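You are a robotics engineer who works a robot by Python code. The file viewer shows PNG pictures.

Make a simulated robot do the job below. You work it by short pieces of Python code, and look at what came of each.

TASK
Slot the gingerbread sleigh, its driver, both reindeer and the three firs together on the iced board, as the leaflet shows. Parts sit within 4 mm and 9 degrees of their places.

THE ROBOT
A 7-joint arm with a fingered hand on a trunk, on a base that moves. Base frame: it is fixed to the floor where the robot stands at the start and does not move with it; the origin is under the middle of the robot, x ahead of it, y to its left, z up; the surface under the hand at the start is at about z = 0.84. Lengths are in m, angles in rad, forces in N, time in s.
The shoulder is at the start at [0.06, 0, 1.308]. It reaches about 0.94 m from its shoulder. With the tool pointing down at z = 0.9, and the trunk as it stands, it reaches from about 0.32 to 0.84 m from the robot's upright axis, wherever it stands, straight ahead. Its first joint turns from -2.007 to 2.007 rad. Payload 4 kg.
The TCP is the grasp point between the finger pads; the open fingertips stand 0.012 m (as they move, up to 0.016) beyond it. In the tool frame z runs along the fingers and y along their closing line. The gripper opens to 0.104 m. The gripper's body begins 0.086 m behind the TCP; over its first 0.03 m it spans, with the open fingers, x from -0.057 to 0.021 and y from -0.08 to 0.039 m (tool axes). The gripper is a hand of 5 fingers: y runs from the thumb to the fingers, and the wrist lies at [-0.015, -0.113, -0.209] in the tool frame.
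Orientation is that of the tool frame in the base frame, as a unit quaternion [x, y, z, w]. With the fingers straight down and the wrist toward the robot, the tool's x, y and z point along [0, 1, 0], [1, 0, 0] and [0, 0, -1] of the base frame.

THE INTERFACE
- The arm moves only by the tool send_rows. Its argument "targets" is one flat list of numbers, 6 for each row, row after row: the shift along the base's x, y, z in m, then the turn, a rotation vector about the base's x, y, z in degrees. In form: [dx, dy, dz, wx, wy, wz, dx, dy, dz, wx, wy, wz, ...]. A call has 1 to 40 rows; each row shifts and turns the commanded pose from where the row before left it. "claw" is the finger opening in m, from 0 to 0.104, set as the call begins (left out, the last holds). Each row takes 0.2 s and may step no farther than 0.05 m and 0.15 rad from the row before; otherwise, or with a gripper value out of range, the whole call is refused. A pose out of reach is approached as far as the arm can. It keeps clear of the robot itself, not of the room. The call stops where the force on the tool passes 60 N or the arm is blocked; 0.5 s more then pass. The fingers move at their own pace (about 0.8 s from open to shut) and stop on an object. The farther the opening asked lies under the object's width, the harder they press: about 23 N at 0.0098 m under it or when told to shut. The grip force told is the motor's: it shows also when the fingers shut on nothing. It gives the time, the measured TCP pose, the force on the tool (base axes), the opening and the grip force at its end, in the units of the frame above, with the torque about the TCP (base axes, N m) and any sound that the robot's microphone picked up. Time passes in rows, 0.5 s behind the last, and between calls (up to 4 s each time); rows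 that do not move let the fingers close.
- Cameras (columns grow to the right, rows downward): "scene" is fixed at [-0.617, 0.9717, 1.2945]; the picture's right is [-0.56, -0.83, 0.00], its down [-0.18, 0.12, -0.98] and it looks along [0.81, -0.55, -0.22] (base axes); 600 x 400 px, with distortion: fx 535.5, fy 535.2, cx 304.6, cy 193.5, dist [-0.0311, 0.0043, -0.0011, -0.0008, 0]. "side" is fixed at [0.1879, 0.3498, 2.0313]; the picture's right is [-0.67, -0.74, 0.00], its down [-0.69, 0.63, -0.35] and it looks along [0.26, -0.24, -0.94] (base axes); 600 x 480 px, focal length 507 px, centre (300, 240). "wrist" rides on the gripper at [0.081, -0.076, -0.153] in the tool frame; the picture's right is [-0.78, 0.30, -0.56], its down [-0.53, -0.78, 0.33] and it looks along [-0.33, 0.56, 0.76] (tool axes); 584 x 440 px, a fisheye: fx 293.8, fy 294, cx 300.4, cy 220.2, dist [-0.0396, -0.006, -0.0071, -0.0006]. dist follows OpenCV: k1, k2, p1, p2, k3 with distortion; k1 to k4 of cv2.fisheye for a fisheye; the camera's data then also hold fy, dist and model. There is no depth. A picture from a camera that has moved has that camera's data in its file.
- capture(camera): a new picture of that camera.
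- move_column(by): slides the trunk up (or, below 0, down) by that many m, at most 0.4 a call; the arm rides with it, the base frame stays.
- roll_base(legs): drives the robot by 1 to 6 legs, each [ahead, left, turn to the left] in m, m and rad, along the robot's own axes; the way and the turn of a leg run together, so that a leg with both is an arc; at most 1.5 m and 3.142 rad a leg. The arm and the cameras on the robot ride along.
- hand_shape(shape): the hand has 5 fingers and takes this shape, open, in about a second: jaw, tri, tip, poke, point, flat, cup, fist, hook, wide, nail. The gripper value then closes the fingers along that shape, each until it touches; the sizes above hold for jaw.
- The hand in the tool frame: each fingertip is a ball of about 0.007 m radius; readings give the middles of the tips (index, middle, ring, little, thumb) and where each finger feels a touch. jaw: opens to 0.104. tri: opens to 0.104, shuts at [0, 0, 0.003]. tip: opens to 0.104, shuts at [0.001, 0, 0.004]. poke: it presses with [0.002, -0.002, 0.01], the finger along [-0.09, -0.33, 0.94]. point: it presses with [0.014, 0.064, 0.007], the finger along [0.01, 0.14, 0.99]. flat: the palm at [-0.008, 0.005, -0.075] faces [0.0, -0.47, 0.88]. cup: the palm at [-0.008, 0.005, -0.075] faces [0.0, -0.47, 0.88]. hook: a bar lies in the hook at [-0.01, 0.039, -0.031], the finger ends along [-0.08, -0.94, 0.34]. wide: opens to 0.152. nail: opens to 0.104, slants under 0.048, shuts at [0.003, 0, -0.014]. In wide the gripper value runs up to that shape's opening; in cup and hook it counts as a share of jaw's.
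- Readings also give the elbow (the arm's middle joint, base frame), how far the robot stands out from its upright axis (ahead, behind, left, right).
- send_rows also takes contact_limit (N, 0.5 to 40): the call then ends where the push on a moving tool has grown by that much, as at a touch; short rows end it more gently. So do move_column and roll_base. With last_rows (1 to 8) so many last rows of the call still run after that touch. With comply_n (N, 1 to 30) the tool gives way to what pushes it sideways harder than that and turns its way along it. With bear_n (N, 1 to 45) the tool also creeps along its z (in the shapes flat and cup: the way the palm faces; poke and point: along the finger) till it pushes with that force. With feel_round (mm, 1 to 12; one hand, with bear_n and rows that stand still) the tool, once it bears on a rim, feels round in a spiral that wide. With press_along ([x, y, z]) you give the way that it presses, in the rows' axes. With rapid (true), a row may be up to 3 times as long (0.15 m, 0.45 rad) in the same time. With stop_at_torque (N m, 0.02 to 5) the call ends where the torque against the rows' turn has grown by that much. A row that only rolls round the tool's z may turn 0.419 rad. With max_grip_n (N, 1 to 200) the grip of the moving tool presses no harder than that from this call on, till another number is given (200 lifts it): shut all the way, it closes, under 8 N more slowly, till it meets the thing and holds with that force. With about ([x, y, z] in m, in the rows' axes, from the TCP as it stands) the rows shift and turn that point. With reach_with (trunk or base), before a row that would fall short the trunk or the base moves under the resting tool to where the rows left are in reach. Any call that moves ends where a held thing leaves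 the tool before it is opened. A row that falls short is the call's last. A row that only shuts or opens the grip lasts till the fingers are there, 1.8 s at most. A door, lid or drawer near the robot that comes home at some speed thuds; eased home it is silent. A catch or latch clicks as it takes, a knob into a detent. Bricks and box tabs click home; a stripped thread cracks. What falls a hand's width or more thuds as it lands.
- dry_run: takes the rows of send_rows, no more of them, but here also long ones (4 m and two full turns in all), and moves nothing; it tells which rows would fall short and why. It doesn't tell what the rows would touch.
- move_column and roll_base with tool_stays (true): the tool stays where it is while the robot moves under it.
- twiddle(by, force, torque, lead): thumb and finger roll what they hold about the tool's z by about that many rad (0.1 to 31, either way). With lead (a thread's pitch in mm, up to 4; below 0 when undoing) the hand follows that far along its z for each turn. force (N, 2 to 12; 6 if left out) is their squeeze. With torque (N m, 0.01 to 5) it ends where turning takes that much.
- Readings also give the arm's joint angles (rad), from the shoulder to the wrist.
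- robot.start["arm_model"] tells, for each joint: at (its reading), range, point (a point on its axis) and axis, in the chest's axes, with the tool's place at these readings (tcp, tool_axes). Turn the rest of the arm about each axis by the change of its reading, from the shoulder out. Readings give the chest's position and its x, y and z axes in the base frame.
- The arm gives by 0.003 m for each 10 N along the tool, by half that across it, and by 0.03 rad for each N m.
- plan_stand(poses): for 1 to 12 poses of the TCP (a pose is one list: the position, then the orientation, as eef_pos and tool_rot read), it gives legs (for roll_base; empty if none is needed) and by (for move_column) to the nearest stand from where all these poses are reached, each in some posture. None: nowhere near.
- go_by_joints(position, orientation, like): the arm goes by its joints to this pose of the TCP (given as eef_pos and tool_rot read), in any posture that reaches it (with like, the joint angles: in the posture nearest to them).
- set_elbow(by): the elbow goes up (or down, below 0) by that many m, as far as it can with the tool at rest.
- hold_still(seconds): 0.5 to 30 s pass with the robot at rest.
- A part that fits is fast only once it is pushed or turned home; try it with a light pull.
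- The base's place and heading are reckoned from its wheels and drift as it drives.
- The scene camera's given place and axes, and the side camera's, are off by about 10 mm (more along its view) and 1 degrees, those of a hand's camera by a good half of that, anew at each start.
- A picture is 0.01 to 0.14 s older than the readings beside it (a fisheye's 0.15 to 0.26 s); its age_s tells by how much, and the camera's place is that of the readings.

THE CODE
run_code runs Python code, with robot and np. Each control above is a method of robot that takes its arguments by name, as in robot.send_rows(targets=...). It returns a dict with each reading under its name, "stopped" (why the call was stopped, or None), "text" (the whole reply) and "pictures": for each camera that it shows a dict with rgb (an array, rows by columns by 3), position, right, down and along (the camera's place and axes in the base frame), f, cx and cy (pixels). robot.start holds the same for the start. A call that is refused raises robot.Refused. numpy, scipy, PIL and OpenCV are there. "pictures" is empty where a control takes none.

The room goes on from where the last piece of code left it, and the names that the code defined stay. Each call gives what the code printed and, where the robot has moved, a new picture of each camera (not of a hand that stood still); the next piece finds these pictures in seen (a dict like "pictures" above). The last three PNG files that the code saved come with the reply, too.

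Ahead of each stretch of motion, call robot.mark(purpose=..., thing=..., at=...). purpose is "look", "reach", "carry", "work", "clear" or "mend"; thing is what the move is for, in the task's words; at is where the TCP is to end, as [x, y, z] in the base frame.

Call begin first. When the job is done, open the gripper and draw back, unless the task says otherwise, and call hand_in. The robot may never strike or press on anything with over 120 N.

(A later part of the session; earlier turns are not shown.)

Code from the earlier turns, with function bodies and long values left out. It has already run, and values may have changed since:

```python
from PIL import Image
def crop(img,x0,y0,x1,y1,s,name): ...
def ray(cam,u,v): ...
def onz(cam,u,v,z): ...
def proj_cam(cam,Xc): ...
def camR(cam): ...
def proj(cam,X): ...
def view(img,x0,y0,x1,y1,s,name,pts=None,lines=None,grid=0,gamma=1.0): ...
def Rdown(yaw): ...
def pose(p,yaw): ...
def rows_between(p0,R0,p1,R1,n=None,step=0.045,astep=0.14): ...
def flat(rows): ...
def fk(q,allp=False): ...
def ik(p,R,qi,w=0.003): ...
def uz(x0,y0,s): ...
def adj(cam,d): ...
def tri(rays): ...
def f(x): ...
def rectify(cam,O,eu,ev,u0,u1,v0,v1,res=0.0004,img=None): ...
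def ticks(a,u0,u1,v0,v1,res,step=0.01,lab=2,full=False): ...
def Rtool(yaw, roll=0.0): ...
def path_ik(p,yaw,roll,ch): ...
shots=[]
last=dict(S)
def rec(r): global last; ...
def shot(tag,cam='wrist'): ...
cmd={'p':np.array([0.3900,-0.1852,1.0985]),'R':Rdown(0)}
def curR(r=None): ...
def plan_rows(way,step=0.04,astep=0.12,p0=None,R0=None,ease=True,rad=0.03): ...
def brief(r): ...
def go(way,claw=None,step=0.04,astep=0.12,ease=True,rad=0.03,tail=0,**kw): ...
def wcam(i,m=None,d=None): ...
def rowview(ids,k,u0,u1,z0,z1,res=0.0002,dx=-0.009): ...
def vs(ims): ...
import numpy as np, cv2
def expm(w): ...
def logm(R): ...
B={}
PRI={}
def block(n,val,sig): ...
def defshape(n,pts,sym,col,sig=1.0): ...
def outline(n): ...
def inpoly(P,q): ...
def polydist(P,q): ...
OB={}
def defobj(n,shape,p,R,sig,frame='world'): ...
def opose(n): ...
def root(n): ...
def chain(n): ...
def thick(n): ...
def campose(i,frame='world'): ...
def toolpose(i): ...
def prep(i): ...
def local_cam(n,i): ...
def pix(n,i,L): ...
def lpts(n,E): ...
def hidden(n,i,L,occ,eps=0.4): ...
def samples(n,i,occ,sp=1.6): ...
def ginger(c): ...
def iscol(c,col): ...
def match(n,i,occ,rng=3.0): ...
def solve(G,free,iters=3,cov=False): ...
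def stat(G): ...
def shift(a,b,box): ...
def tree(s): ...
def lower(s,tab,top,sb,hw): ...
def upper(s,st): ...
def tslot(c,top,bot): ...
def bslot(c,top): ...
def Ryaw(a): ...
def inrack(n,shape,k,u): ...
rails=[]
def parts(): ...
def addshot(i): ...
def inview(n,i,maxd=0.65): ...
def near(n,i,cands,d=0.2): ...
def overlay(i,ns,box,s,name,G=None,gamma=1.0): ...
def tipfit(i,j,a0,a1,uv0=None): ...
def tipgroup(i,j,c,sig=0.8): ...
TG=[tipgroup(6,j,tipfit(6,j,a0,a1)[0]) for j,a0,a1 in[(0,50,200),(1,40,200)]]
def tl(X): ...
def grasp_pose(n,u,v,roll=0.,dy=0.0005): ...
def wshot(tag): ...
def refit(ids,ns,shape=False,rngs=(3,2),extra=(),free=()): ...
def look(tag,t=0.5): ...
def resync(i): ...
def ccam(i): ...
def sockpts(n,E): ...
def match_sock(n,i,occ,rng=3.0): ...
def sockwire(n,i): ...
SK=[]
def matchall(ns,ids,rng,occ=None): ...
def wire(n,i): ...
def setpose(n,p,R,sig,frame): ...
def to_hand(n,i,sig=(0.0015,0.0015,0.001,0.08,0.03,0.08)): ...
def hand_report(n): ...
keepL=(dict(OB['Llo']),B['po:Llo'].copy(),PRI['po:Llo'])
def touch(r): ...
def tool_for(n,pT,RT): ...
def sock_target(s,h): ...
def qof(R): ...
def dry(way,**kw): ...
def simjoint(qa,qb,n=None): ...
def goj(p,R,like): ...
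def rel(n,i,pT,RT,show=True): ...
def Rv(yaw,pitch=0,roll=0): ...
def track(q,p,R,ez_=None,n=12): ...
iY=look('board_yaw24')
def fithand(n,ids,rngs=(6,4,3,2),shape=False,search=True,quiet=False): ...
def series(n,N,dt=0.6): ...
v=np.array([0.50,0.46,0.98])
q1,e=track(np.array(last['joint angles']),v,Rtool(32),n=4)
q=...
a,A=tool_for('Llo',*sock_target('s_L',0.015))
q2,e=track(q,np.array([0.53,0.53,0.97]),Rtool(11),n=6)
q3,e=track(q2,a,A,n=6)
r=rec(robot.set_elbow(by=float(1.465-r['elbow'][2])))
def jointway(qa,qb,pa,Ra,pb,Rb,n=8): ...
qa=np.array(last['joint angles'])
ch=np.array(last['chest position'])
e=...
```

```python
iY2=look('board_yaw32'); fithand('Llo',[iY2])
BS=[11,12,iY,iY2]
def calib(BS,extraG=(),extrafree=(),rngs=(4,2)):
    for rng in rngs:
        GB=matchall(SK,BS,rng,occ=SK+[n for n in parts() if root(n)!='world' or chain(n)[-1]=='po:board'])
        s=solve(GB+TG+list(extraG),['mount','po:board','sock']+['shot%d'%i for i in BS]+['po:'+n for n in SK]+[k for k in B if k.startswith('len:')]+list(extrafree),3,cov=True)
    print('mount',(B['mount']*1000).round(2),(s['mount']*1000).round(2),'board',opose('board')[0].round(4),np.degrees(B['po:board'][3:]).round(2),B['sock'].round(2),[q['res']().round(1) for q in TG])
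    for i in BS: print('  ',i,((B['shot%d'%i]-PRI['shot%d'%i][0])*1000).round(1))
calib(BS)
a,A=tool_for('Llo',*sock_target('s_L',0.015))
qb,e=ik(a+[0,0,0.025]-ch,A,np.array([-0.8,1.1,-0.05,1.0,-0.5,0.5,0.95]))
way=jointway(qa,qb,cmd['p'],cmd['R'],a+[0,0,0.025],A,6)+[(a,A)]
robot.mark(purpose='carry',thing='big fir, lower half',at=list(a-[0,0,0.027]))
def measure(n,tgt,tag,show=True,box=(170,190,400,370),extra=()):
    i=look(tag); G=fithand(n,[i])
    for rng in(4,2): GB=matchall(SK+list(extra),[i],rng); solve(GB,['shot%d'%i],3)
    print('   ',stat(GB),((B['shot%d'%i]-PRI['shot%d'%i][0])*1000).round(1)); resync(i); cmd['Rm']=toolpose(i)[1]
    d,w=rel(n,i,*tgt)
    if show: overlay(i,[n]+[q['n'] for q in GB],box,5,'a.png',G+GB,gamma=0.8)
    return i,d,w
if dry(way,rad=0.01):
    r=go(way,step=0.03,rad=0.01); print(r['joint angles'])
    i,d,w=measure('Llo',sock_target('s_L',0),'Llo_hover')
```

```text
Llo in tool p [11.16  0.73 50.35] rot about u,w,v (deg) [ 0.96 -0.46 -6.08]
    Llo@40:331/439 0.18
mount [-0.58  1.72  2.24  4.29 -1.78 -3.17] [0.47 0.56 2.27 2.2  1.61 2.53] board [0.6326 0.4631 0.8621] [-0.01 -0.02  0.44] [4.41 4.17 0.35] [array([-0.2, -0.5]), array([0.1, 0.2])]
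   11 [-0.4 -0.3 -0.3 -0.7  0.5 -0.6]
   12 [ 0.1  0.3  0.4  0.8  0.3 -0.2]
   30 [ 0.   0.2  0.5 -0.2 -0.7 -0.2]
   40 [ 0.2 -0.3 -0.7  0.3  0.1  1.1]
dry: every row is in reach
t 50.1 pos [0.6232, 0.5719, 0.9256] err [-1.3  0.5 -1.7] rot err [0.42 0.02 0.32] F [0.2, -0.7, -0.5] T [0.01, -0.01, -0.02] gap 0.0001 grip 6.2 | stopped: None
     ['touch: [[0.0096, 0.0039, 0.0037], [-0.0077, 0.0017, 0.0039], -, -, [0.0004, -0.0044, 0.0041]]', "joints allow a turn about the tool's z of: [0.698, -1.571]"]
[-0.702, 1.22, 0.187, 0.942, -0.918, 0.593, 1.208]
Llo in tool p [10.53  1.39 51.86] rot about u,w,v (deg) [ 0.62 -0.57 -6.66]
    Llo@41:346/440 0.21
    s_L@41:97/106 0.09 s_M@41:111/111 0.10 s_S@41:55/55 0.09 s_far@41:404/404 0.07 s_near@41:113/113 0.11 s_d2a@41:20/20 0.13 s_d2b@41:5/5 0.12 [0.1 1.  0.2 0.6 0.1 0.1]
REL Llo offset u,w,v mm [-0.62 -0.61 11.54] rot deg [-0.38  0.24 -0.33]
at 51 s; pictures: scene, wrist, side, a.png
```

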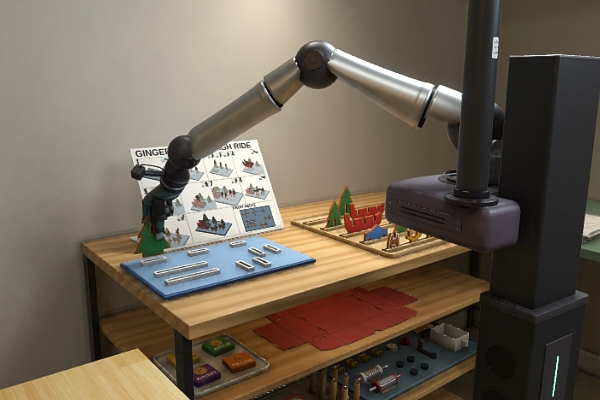

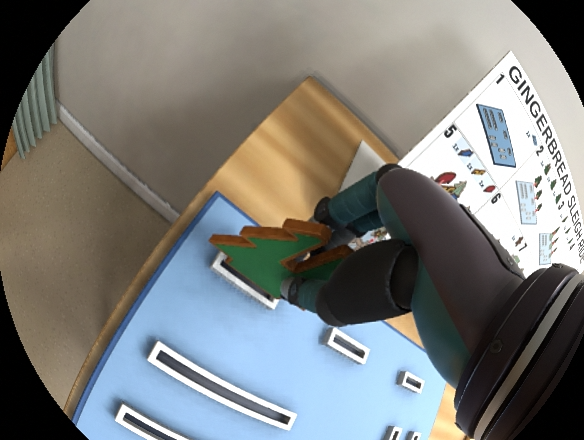

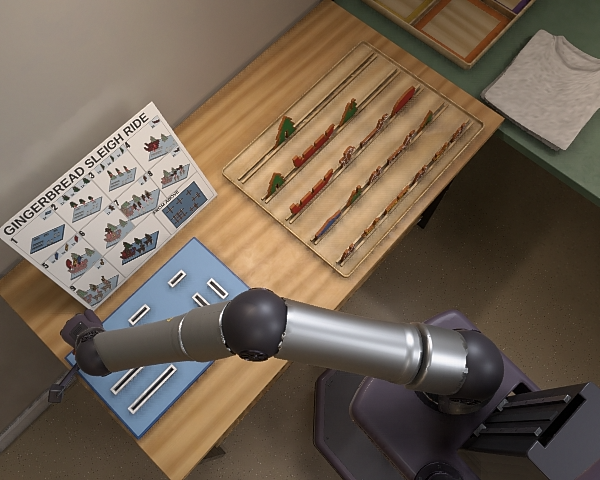

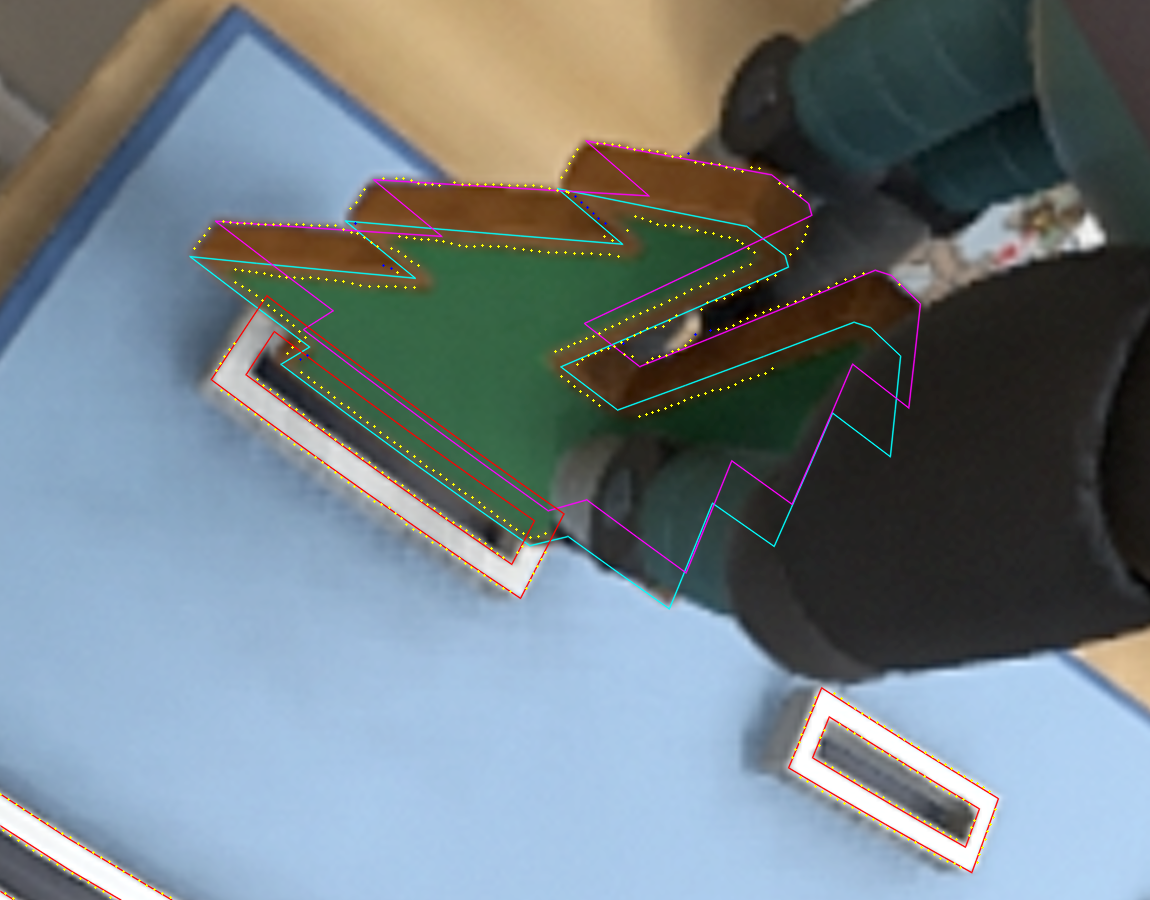

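```python
src=open('vis.py').read()
src=src.replace("ins=np.choose(E[:,3].astype(int),[0,I[0],I[2]]); up=np.choose(E[:,3].astype(int),[0,I[1],I[3]])","ins=np.choose(E[:,3].astype(int),[0,I[0],I[2],I[0]]); up=np.choose(E[:,3].astype(int),[0,0,I[3],I[1]])")
src=src.replace("E.append([k,t,sg,0 if full else kk]);E2.append([k,t+0.01,sg,0 if full else kk]);K.append(kk)","cd=0 if full else 3 if (kk==1 and not facing[k]) else kk; E.append([k,t,sg,cd]);E2.append([k,t+0.01,sg,cd]);K.append(kk)")
src=src.replace("Ei[:,3]=2 if col=='brown' else 0 if full else 1;","Ei[:,3]=2 if col=='brown' else 0 if full else np.where(facing[k],1,3);")
src=src.replace("    if col not in('wood','white','board'): ok&=(S['wd']>1.8)|((K!=0)&(S['wd']>1.0))","    if col not in('wood','white','board'): ok&=(S['wd']>1.8)|((K!=0)&((S['wd']>1.0)|(S['E'][:,3]==3)))")
src=src.replace("""            m=K==4; val[m]""","""            m=(S['E'][:,3]==3)&(S['wd']<1.0); sc[m]=np.linalg.norm(g[m],axis=2)
            m=K==4; val[m]""")
open('vis.py','w').write(src); exec(src)
block('ice',[2.0,0.5,2.5,0.5],[0.5,0.4,0.7,0.3])
# ghost of the fir in the rack, and one in-hand copy for each good picture
OB['Llo_r']=keepL[0]; B['po:Llo_r']=keepL[1].copy(); PRI['po:Llo_r']=keepL[2]
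gh=[]
for i in(12,29,iY,41):
    fithand('Llo',[i],quiet=True); n='Llo_%d'%i; defobj(n,'Llo',*opose('Llo'),PRI['po:Llo'][1],'tool'); gh.append((n,i))
PRI['sh:Llo'][1][:]=np.where(PRI['sh:Llo'][1]>0.01,1.5,1e-3)
rk=['Llo_r','Lup','Mup','sideB','Mlo','sideA','blue','Slo','Sup']; RS=[0,3,4,5,6,9]
for rng in(3,2,2):
    G=matchall(rk,RS,rng,occ=rk+rails)+[q for n,i in gh for q in matchall([n],[i],rng,occ=[n])]
    GB=matchall(SK,BS,2,occ=SK+['Llo'])
    s=solve(G+GB+TG,['mount','po:rack','po:board','T','ice','bias']+['shot%d'%i for i in RS+BS]+['po:'+n for n in rk]+['po:'+n for n,i in gh]+['sh:'+OB[n]['shape'] for n in rk],3,cov=True)
print((B['mount']*1000).round(2),(s['mount']*1000).round(2),B['T'],B['ice'],B['bias'],opose('board')[0].round(4),opose('rack')[0].round(4)); print(B['sh:Llo'].reshape(-1,2).round(1).tolist())
for n,i in gh: hand_report(n); del OB[n]
del OB['Llo_r']
i=41; G=fithand('Llo',[i]); GB=matchall(SK,[i],2); solve(GB,['shot%d'%i],3); rel('Llo',i,*sock_target('s_L',0))
Image.fromarray(np.vstack([view(shots[i]['rgb'],200,210,340,320,8,None,gamma=0.7),overlay(i,['Llo','s_L'],(200,210,340,320),8,None,G,gamma=0.7)])).save('a.png')
```

```text
[-0.5   2.13  1.85  6.62 -1.7  -3.82] [0.38 0.43 0.75 1.4  1.06 1.62] [6.72652242] [2.37584989 0.19673514 2.5        0.5       ] [0.16337467] [0.6326 0.4632 0.8624] [0.4146 0.0265 0.8447]
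[[25.3, -0.0], [24.9, 12.7], [45.3, 12.7], [24.1, 50.8], [35.4, 50.4], [15.0, 84.9], [24.5, 84.5], [10.8, 99.5], [6.8, 100.2], [4.5, 98.9], [4.5, 55.4]]
Llo_12 in tool p [11.78  3.69 51.22] rot about u,w,v (deg) [ 2.57 -0.11 -9.02]
Llo_29 in tool p [ 9.63  3.01 51.73] rot about u,w,v (deg) [ 1.72 -1.18 -8.68]
Llo_30 in tool p [10.27  0.75 51.27] rot about u,w,v (deg) [1.26 0.33 0.15]
Llo_41 in tool p [10.66  1.55 51.26] rot about u,w,v (deg) [ 0.96 -0.63 -6.15]
Llo in tool p [10.68  1.55 51.32] rot about u,w,v (deg) [ 0.94 -0.6  -6.17]
    Llo@41:338/429 0.18
REL Llo offset u,w,v mm [-0.75 -0.42 11.79] rot deg [-0.11  0.21  0.07]
at 51 s; pictures: a.png
```

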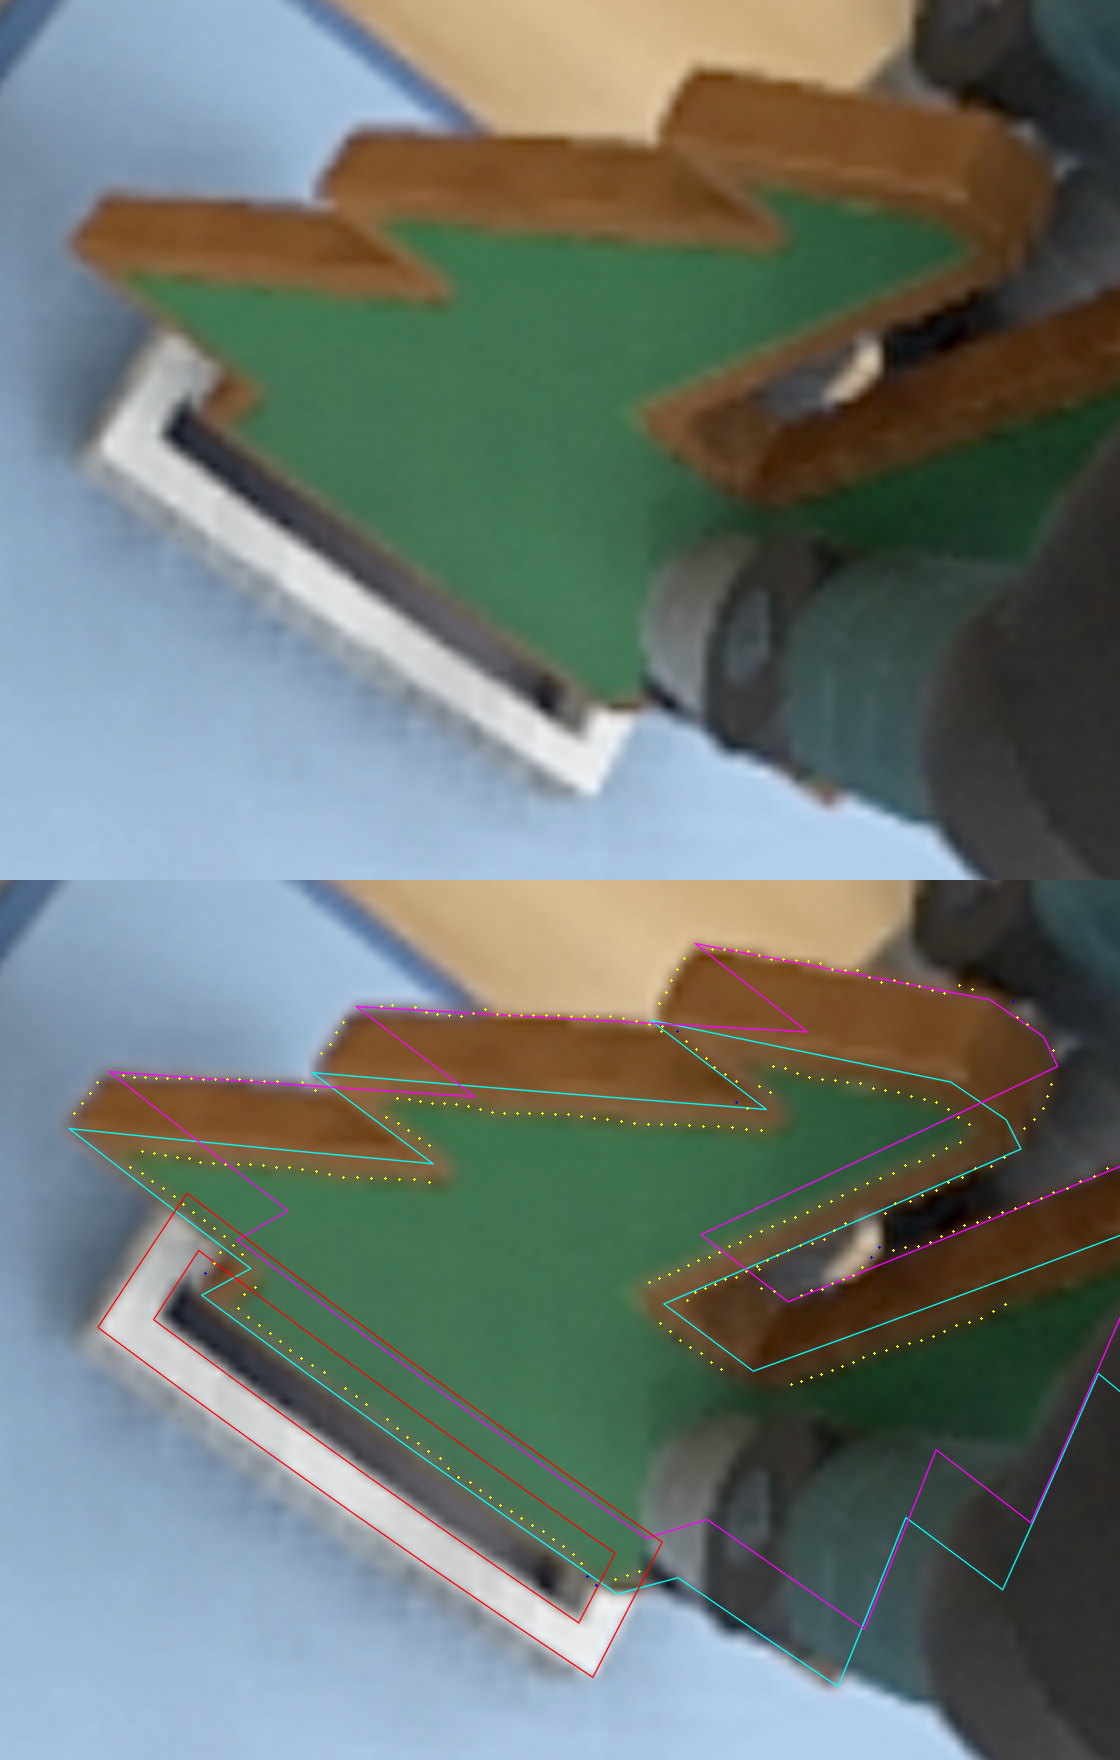

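```python
def resync(i):
    cmd['p'],cmd['R']=[x.copy() for x in toolpose(i)]
def send(rows,p,R,**kw):
    r=rec(robot.send_rows(targets=flat(rows),**kw))
    if r['stopped']: cmd['p']=np.array(r['eef_pos']); cmd['R']=R
    else: cmd['p'],cmd['R']=p,R
    brief(r); return r
def insert(n,tgt,depth,h0=3.0,fine=0.0015,lim=3,off=(0,0),fast=None):
    pT,RT=tgt; o=RT@np.array([off[0],off[1],0])/1000
    a,A=tool_for(n,pT+o+RT[:,2]*h0/1000,RT)
    rows,p,R=plan_rows([(a,A)],step=0.004,astep=0.03)
    L=(h0+depth)/1000; k=int(np.ceil(L/fine)); rows=rows+[list(-RT[:,2]*L/k)+[0,0,0]]*k
    return send(rows,p-RT[:,2]*L,R,contact_limit=lim)
resync(41)
r=insert('Llo',sock_target('s_L',0),14)
i,d,w=measure('Llo',sock_target('s_L',0),'Llo_in'); brief(last)
```

```text
t 52.9 pos [0.6243, 0.5706, 0.9148] err [0. 0. 0.] rot err [-0.13 -0.22  0.14] F [1.1, 1.6, 1.4] T [0.0, 0.0, -0.03] gap 0.0001 grip 6.0 | stopped: stopped in row 9: the force on the tool changed by as much as was asked; the commanded pose now lies on the row's line, as far along as the tool got
     ['touch: [[0.0102, 0.0039, 0.0032], [-0.0077, 0.0014, 0.005], -, -, [0.0006, -0.0053, 0.0037]]', "joints allow a turn about the tool's z of: [0.698, -1.571]", "stopped in row 9: the force on the tool changed by as much as was asked; the commanded pose now lies on the row's line, as far along as the tool got"]
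Llo in tool p [10.96  1.69 50.62] rot about u,w,v (deg) [ 1.33 -0.43 -6.4 ]
    Llo@42:317/431 0.14
    s_L@42:100/106 0.15 s_M@42:113/113 0.09 s_S@42:55/55 0.08 s_far@42:420/420 0.06 s_near@42:92/92 0.07 s_d2a@42:15/15 0.09 [ 0.4  0.7  0.3  1.9 -0.1 -0.8]
REL Llo offset u,w,v mm [0.67 1.14 2.24] rot deg [ 0.53 -0.02 -0.19]
t 53.4 pos [0.6243, 0.5704, 0.9148] err [ 0.  -0.6 -0.4] rot err [ 0.06 -0.05  0.09] F [-0.1, 0.0, 0.8] T [0.0, -0.02, 0.01] gap 0.0001 grip 6.3 | stopped: None
     ['mean force: [0.16, 0.49, 1.35]', 'touch: [[0.0106, 0.0041, 0.0046], [-0.0075, 0.001, 0.0032], -, -, [-0.0009, -0.0048, 0.0054]]']
at 53 s; pictures: scene, wrist, side, a.png
```

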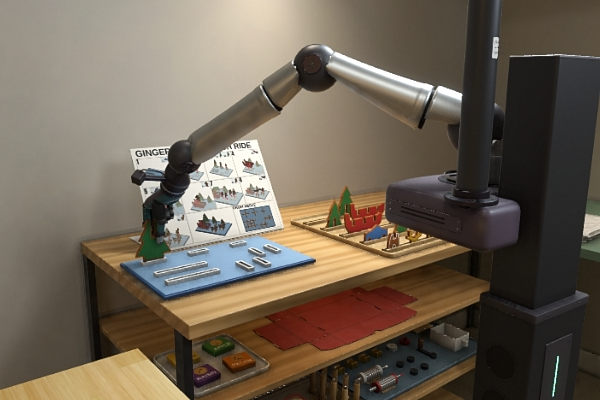

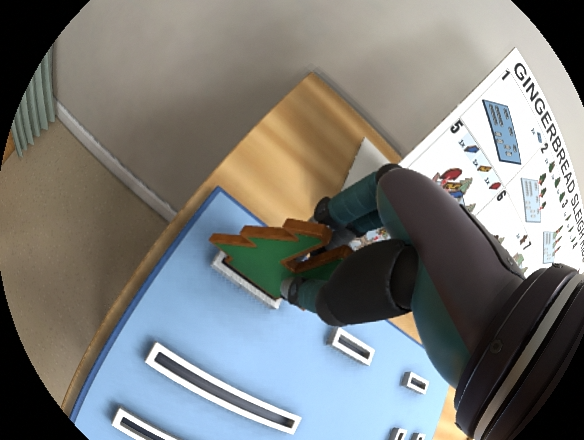

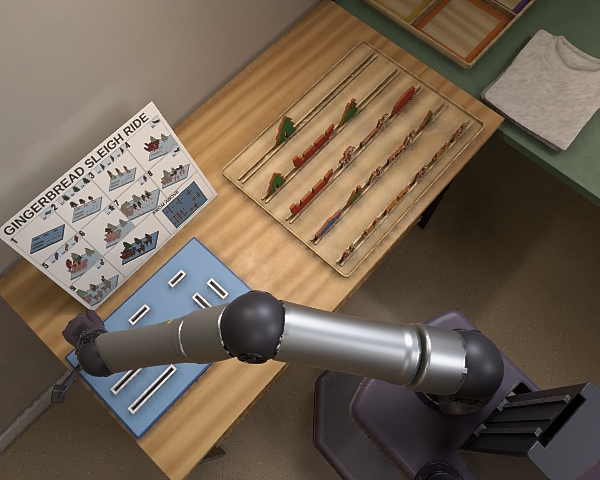

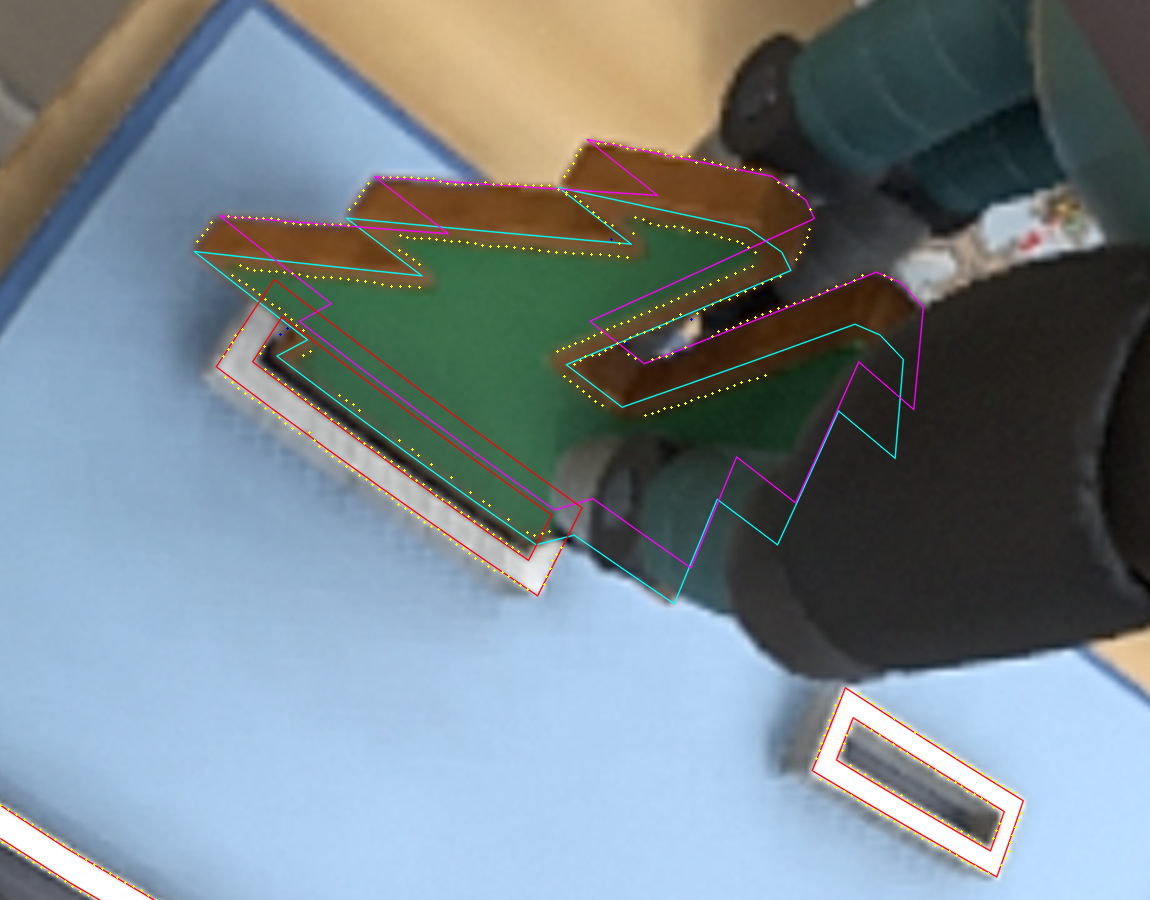

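```python
def los_fix(n,i,tgt,h=0.):
    """offsets if the part is slid along the line of sight until its height over the target is h (mm)"""
    d,w=rel(n,i,*tgt,show=False); c=(campose(i)[0]-tgt[0])@tgt[1]*1000; v=d-c; d2=d+v*(h-d[2])/v[2]; print('along the line of sight to height',h,':',d2.round(2)); return d2
los_fix('Llo',i,sock_target('s_L',0))
p,R=opose('s_L')
a=rectify(ccam(i),p,R[:,0],R[:,1],-0.036,0.036,-0.012,0.014,0.00006); a=(255*(a/255.)**0.6).astype(np.uint8)
Image.fromarray(ticks(a,-0.036,0.036,-0.012,0.014,0.00006,0.002,2)).save('a.png')
```

```text
along the line of sight to height 0.0 : [1.31 2.06 0.  ]
at 53 s; pictures: a.png
```

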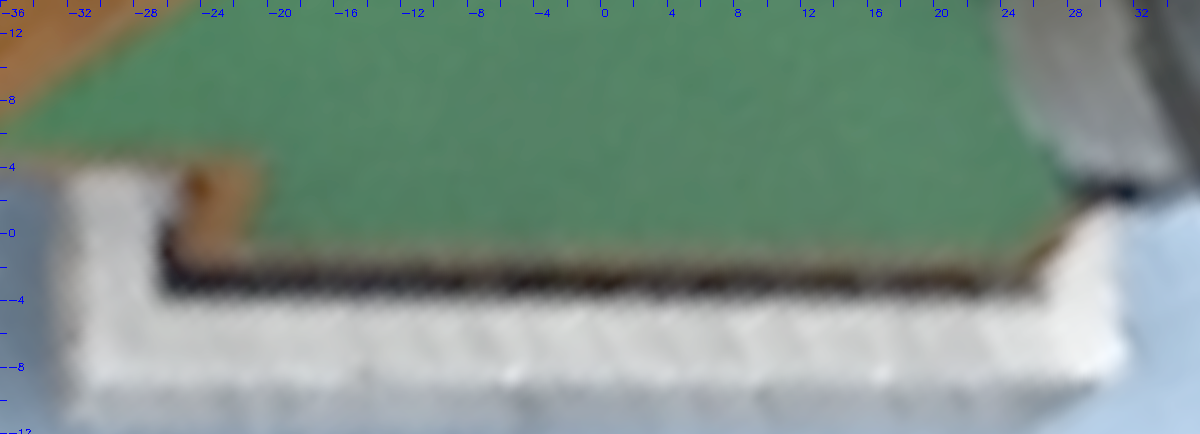

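```python
def nudge(tgt,du,dw,depth,up=1.5,fine=0.0015,lim=3,yaw=0.,about=None):
    RT=tgt[1]; sh=RT@np.array([du,dw,0])/1000; z=RT[:,2]
    L=(up+depth)/1000; k=int(np.ceil(L/fine)); dR=expm(z*np.radians(yaw))
    if about is not None: sh=sh+(dR-np.eye(3))@(cmd['p']-about)
    rows=[list(z*up/1000+sh*0.3)+list(z*yaw*0.3),list(sh*0.7)+list(z*yaw*0.7)]+[list(-z*L/k)+[0,0,0]]*k
    return send(rows,cmd['p']+sh-z*depth/1000,dR@cmd['R'],contact_limit=lim)
r=nudge(sock_target('s_L',0),-0.6,-1.5,14)
i,d,w=measure('Llo',sock_target('s_L',0),'Llo_in'); brief(last)
```

```text
t 55.2 pos [0.6235, 0.5701, 0.9138] err [0. 0. 0.] rot err [ 0.06 -0.05  0.  ] F [-0.2, 0.1, 0.9] T [0.01, 0.02, 0.01] gap 0.0001 grip 5.9 | stopped: stopped in row 7: the force on the tool changed by as much as was asked; the commanded pose now lies on the row's line, as far along as the tool got
     ['touch: [[0.0096, 0.0042, 0.0036], [-0.0083, 0.0004, 0.0038], -, -, [0.0002, -0.0047, 0.0046]]', "joints allow a turn about the tool's z of: [0.698, -1.571]", "stopped in row 7: the force on the tool changed by as much as was asked; the commanded pose now lies on the row's line, as far along as the tool got"]
Llo in tool p [10.84  1.56 51.19] rot about u,w,v (deg) [ 0.96 -0.29 -6.68]
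    Llo@43:309/434 0.15
    s_L@43:72/78 0.15 s_M@43:112/112 0.22 s_S@43:54/54 0.15 s_far@43:418/418 0.15 s_near@43:98/98 0.06 s_d2a@43:19/19 0.20 s_d2b@43:5/5 0.17 [ 0.6  0.5  0.9  0.9 -0.5 -0.9]
REL Llo offset u,w,v mm [ 0.   -1.08  1.76] rot deg [ 0.2   0.16 -0.48]
t 55.8 pos [0.6215, 0.5713, 0.9143] err [-0.6 -0.2 -0.9] rot err [-0.01 -0.02  0.01] F [0.0, 0.4, 2.0] T [-0.03, 0.02, 0.0] gap 0.0001 grip 5.8 | stopped: None
     ['mean force: [0.23, -0.08, 1.12]', 'touch: [[0.0096, 0.004, 0.0038], [-0.0083, 0.0011, 0.0044], -, -, [0.0002, -0.0049, 0.0035]]']
at 56 s; pictures: scene, wrist, side, a.png
```

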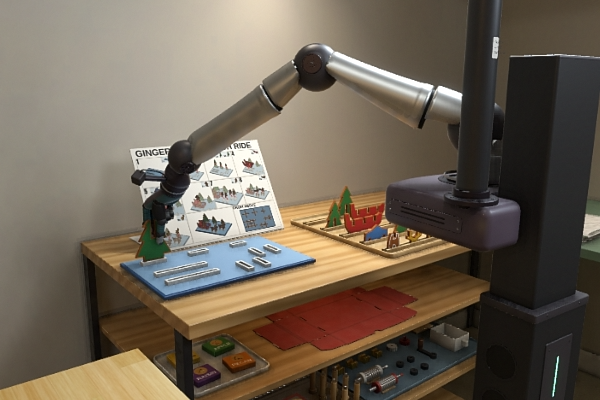

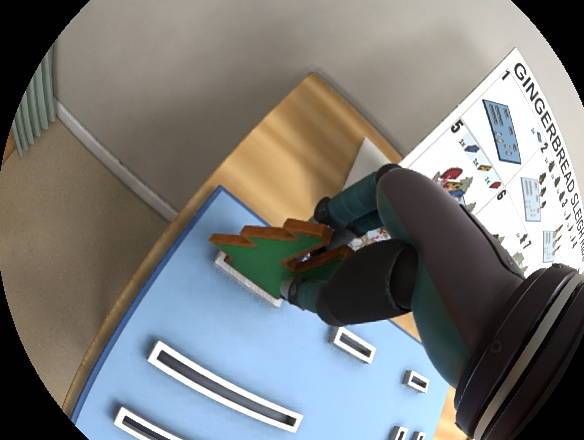

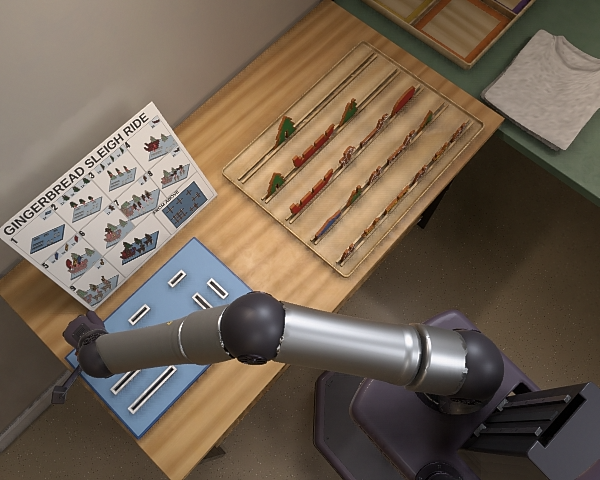

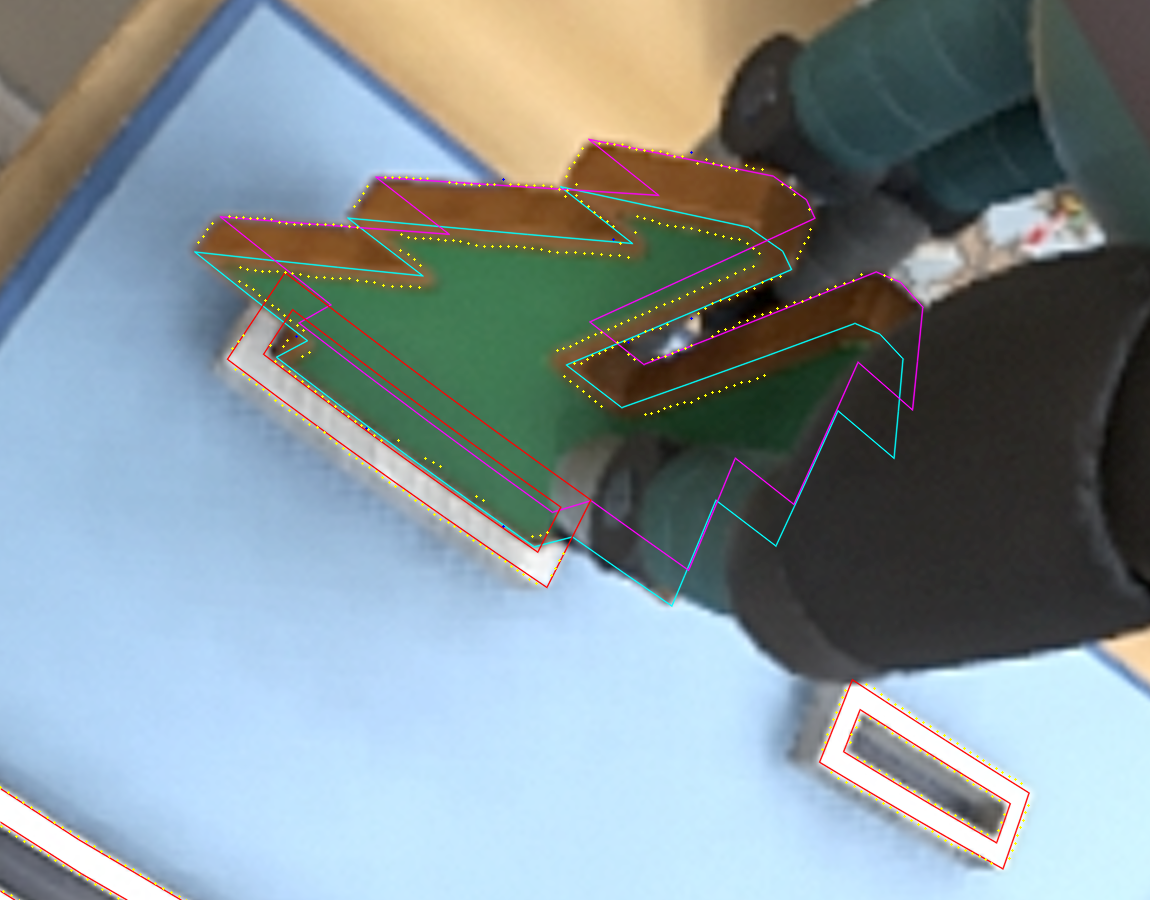

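```python
def regshot(i,extra=(),sp=0.0015,sr=0.003):
    PRI['shot%d'%i]=(PRI['shot%d'%i][0],np.array([sp]*3+[sr]*3))
    for rng in(4,2,2): GB=matchall(SK+list(extra),[i],rng); s=solve(GB,['shot%d'%i],3,cov=True)
    return GB
def rimview(i,s,name='a.png',hu=0.036,res=0.00006):
    p,R=opose(s) if isinstance(s,str) else s
    a=rectify(ccam(i),p,R[:,0],R[:,1],-hu,hu,-0.012,0.012,res); a=(255*(a/255.)**0.6).astype(np.uint8)
    a=ticks(a,-hu,hu,-0.012,0.012,res,0.002,2)
    if name: Image.fromarray(a).save(name)
    return a
ims=[]
for i in(41,42,43):
    GB=regshot(i); fithand('Llo',[i],quiet=True); p,R=opose('s_L'); tp,tR=toolpose(i)
    print(i,'tool in socket frame',((tp-p)@R*1000).round(2),np.degrees(logm(tR@Rtool(5.19).T)).round(2),np.mean([np.median(np.abs(q['res']()*q['sig'])) for q in GB]).round(3),((B['shot%d'%i]-PRI['shot%d'%i][0])*1000).round(1)); rel('Llo',i,*sock_target('s_L',0)); los_fix('Llo',i,sock_target('s_L',0))
    if i>41: ims.append(rimview(i,'s_L',None))
Image.fromarray(np.vstack(ims)).save('a.png')
```

```text
41 tool in socket frame [10.68  0.23 62.93] [0.71 1.13 6.18] 0.106 [0.1 1.1 0.3 0.4 1.2 0.1]
REL Llo offset u,w,v mm [-0.77 -0.4  11.75] rot deg [-0.16  0.2   0.06]
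along the line of sight to height 0.0 : [ 2.48  4.29 -0.  ]
42 tool in socket frame [12.09  1.37 52.91] [0.37 0.8  6.16] 0.082 [ 0.5  0.5  0.5  2.9 -0.  -1. ]
REL Llo offset u,w,v mm [0.66 1.15 2.36] rot deg [ 0.53  0.04 -0.19]
along the line of sight to height 0.0 : [1.33 2.11 0.  ]
43 tool in socket frame [11.34 -0.76 53.01] [0.43 0.76 6.14] 0.156 [ 0.6  0.3  1.1  1.7 -0.6 -1.1]
REL Llo offset u,w,v mm [-0.   -1.06  1.9 ] rot deg [ 0.2   0.21 -0.49]
along the line of sight to height 0.0 : [ 0.54 -0.29  0.  ]
at 56 s; pictures: a.png
```

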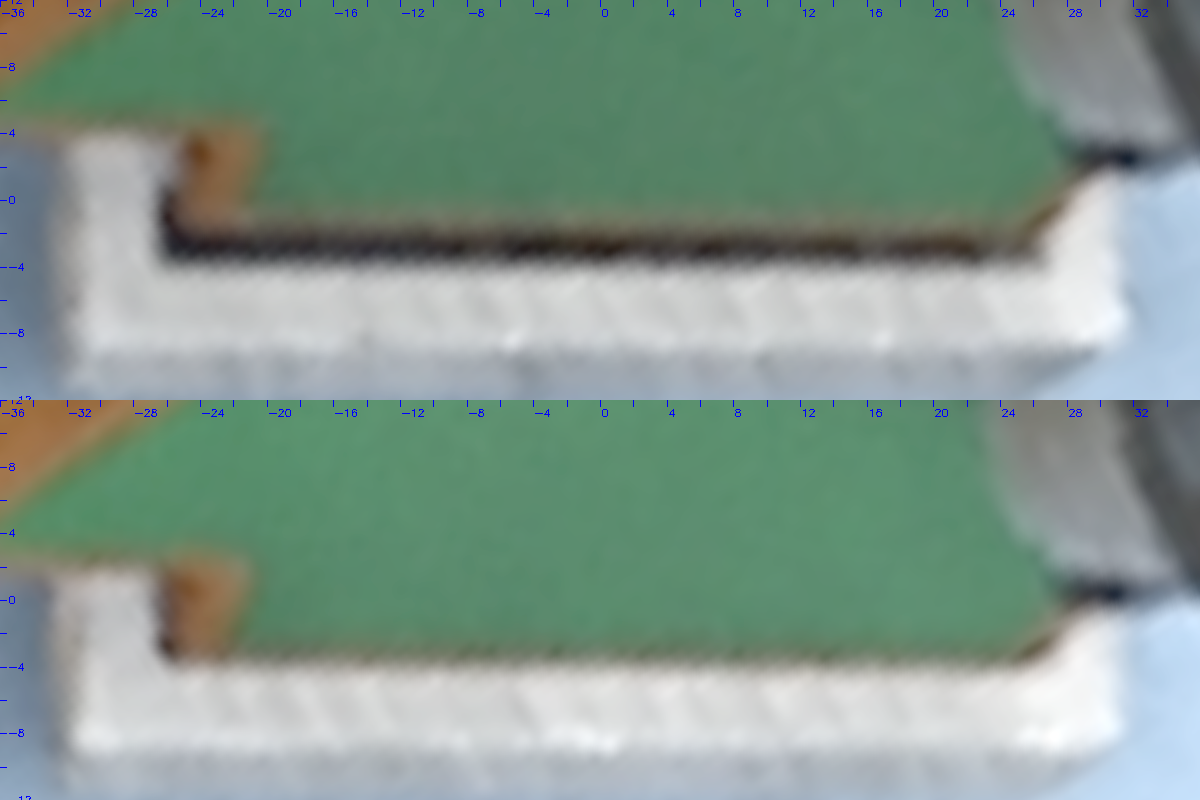

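```python
def measure(n,tgt,tag,show=True,box=(170,190,400,370),extra=(),rim=None):
    i=look(tag); G=fithand(n,[i]); GB=regshot(i,extra); resync(i)
    print('    board fit',sum(len(q['sig']) for q in GB),np.mean([np.median(np.abs(q['res']()*q['sig'])) for q in GB]).round(2),((B['shot%d'%i]-PRI['shot%d'%i][0])*1000).round(1),'tool',((cmd['p']-tgt[0])@tgt[1]*1000).round(2))
    d,w=rel(n,i,*tgt)
    if show: overlay(i,[n]+[q['n'] for q in GB],box,4,'a.png',G+GB,gamma=0.8)
    return i,d,w
resync(43)
r=nudge(sock_target('s_L',0),-0.1,0.55,14)
i,d,w=measure('Llo',sock_target('s_L',0),'Llo_in'); brief(last); rimview(i,'s_L','b.png');
```

```text
t 57.6 pos [0.6238, 0.5713, 0.9146] err [0. 0. 0.] rot err [-0.05 -0.02  0.02] F [-0.5, 0.6, 0.7] T [-0.01, 0.0, 0.01] gap 0.0001 grip 5.8 | stopped: stopped in row 7: the force on the tool changed by as much as was asked; the commanded pose now lies on the row's line, as far along as the tool got
     ['touch: [[0.01, 0.0037, 0.0049], [-0.0079, 0.0005, 0.0041], -, -, [0.001, -0.0046, 0.0041]]', "joints allow a turn about the tool's z of: [0.698, -1.571]", "stopped in row 7: the force on the tool changed by as much as was asked; the commanded pose now lies on the row's line, as far along as the tool got"]
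Llo in tool p [10.88  1.6  51.17] rot about u,w,v (deg) [ 1.03 -0.3  -6.66]
    Llo@44:332/433 0.15
    board fit 797 0.09 [ 0.1  0.8  0.8  1.  -0.1 -1.2] tool [11.31 -0.19 52.98]
REL Llo offset u,w,v mm [-0.06 -0.48  1.89] rot deg [ 0.25  0.18 -0.47]
t 58.1 pos [0.6234, 0.571, 0.9147] err [ 0.7 -0.6 -0.6] rot err [-0.03 -0.04  0.11] F [0.7, 0.6, 1.7] T [0.03, 0.02, 0.01] gap 0.0001 grip 5.9 | stopped: None
     ['mean force: [-0.01, 0.32, 1.12]', 'touch: [[0.0099, 0.0038, 0.0041], [-0.0075, 0.0007, 0.0035], -, -, [-0.0001, -0.0046, 0.0038]]']
at 58 s; pictures: scene, wrist, side, a.png, b.png
```

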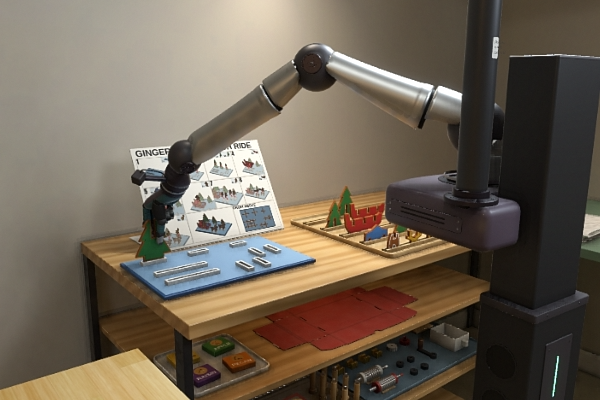

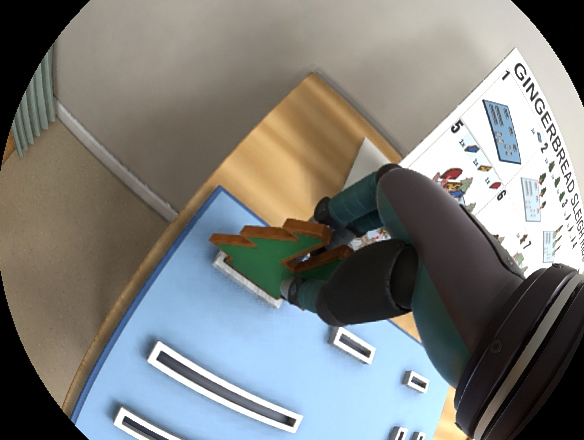

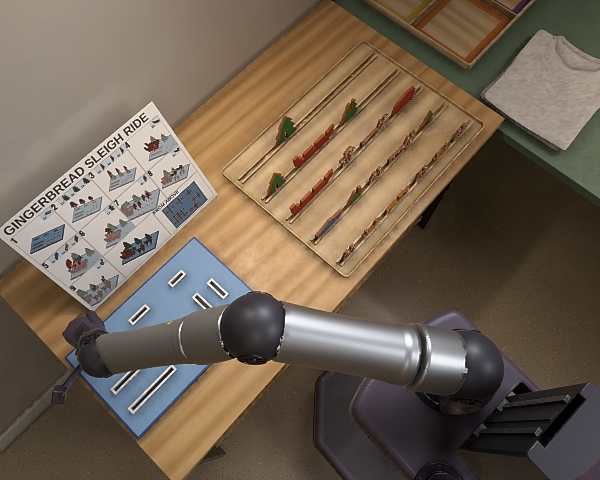

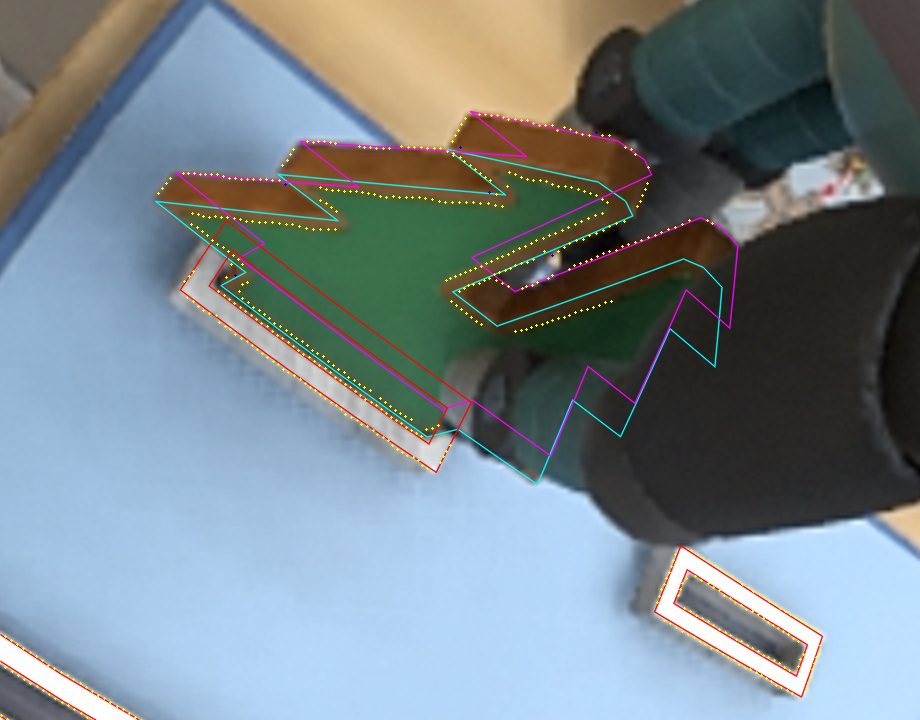

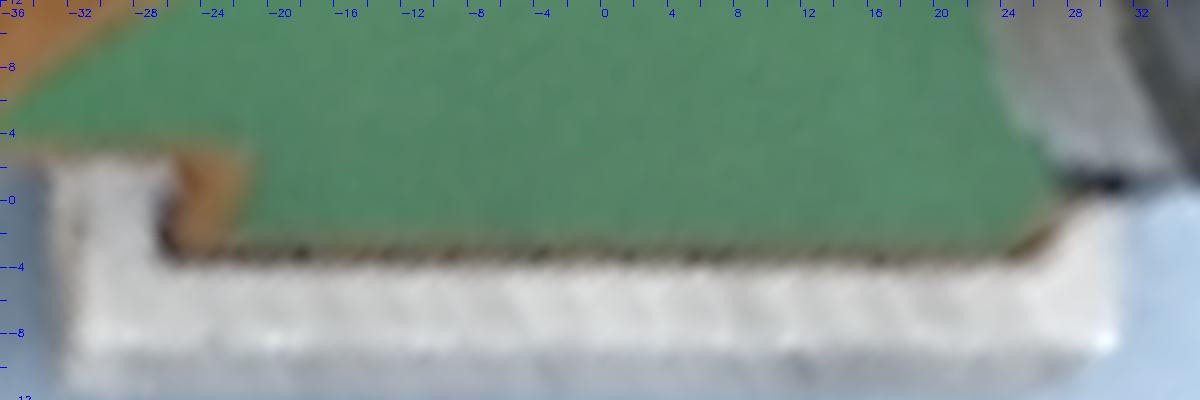

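```python
p,R=opose('s_L')
def prof(i,us,ws):
    U,W=np.meshgrid(us,ws); X=p+U[...,None]*R[:,0]/1000+W[...,None]*R[:,1]/1000
    uv=proj(ccam(i),X.reshape(-1,3)).reshape(U.shape+(2,)).astype(np.float32)
    return cv2.remap(shots[i]['fl'],uv[...,0],uv[...,1],cv2.INTER_CUBIC)
ws=np.arange(-10.5,1,0.5)
np.set_printoptions(linewidth=220,suppress=True)
print('w',ws)
for i in(41,42,43,44):
    for u0 in(-18,16):
        q=prof(i,np.arange(u0-4,u0+4,0.25),ws).mean(1); print(i,u0,'R',q[:,0].round().astype(int)); print('      B',q[:,2].round().astype(int))
ims=[]
for i in(41,42,44):
    row=[]
    for u0,u1 in((-0.036,-0.018),(0.018,0.036)):
        a=rectify(ccam(i),p,R[:,0],R[:,1],u0,u1,-0.011,0.008,0.00004); a=np.clip(255*(a/255.)**0.7,0,255).astype(np.uint8); row.append(ticks(a,u0,u1,-0.011,0.008,0.00004,0.001,2))
    ims.append(np.vstack(row))
Image.fromarray(np.hstack(ims)).save('a.png')
view(shots[44]['rgb'],310,315,380,375,12,'b.png',gamma=1.6);
```

```text
w [-10.5 -10.   -9.5  -9.   -8.5  -8.   -7.5  -7.   -6.5  -6.   -5.5  -5.   -4.5  -4.   -3.5  -3.   -2.5  -2.   -1.5  -1.   -0.5   0.    0.5]
41 -18 R [115 116 125 149 175 190 192 189 188 191 193 186 154  99  47  22  20  25  28  30  36  48  60]
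      B [133 130 137 158 183 196 196 193 192 194 196 188 157 103  53  29  29  33  34  32  31  36  44]
41 16 R [103 104 115 141 173 193 198 196 195 197 199 191 160 114  73  53  49  51  54  57  62  67  70]
      B [125 122 130 152 181 198 201 198 196 198 200 192 162 117  78  58  54  55  55  53  53  55  57]
42 -18 R [124 126 134 152 169 173 171 170 170 173 175 169 140  89  41  21  23  37  51  58  55  49  45]
      B [143 142 148 164 178 180 176 172 172 174 176 170 142  92  44  22  20  29  39  46  46  44  44]
42 16 R [124 126 134 152 171 179 179 177 177 180 183 175 143  94  49  29  35  53  63  62  56  49  45]
      B [146 143 149 164 181 186 183 180 179 181 185 177 144  94  46  23  25  40  51  56  55  55  55]
43 -18 R [134 135 142 163 183 189 184 179 178 180 184 180 158 118  81  61  52  48  46  46  46  48  49]
      B [155 152 157 175 192 195 188 181 180 181 183 176 150 107  70  52  49  51  52  54  54  54  54]
43 16 R [134 136 143 161 182 195 197 194 193 196 198 190 161 114  76  58  52  50  49  48  48  48  48]
      B [156 155 159 174 193 202 202 197 195 196 196 184 151 104  68  56  57  60  64  66  66  66  66]
44 -18 R [121 122 129 148 170 175 169 164 163 166 169 164 139  94  57  48  53  53  47  42  41  41  42]
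      B [140 137 142 160 178 181 173 167 165 167 169 164 135  86  45  34  42  47  48  48  48  48  48]
44 16 R [108 110 119 137 160 174 177 175 173 174 175 169 143 101  68  56  55  52  46  44  43  43  43]
      B [128 127 133 149 169 180 180 177 175 175 175 165 135  89  55  46  52  55  57  58  59  59  59]
at 58 s; pictures: a.png, b.png
```

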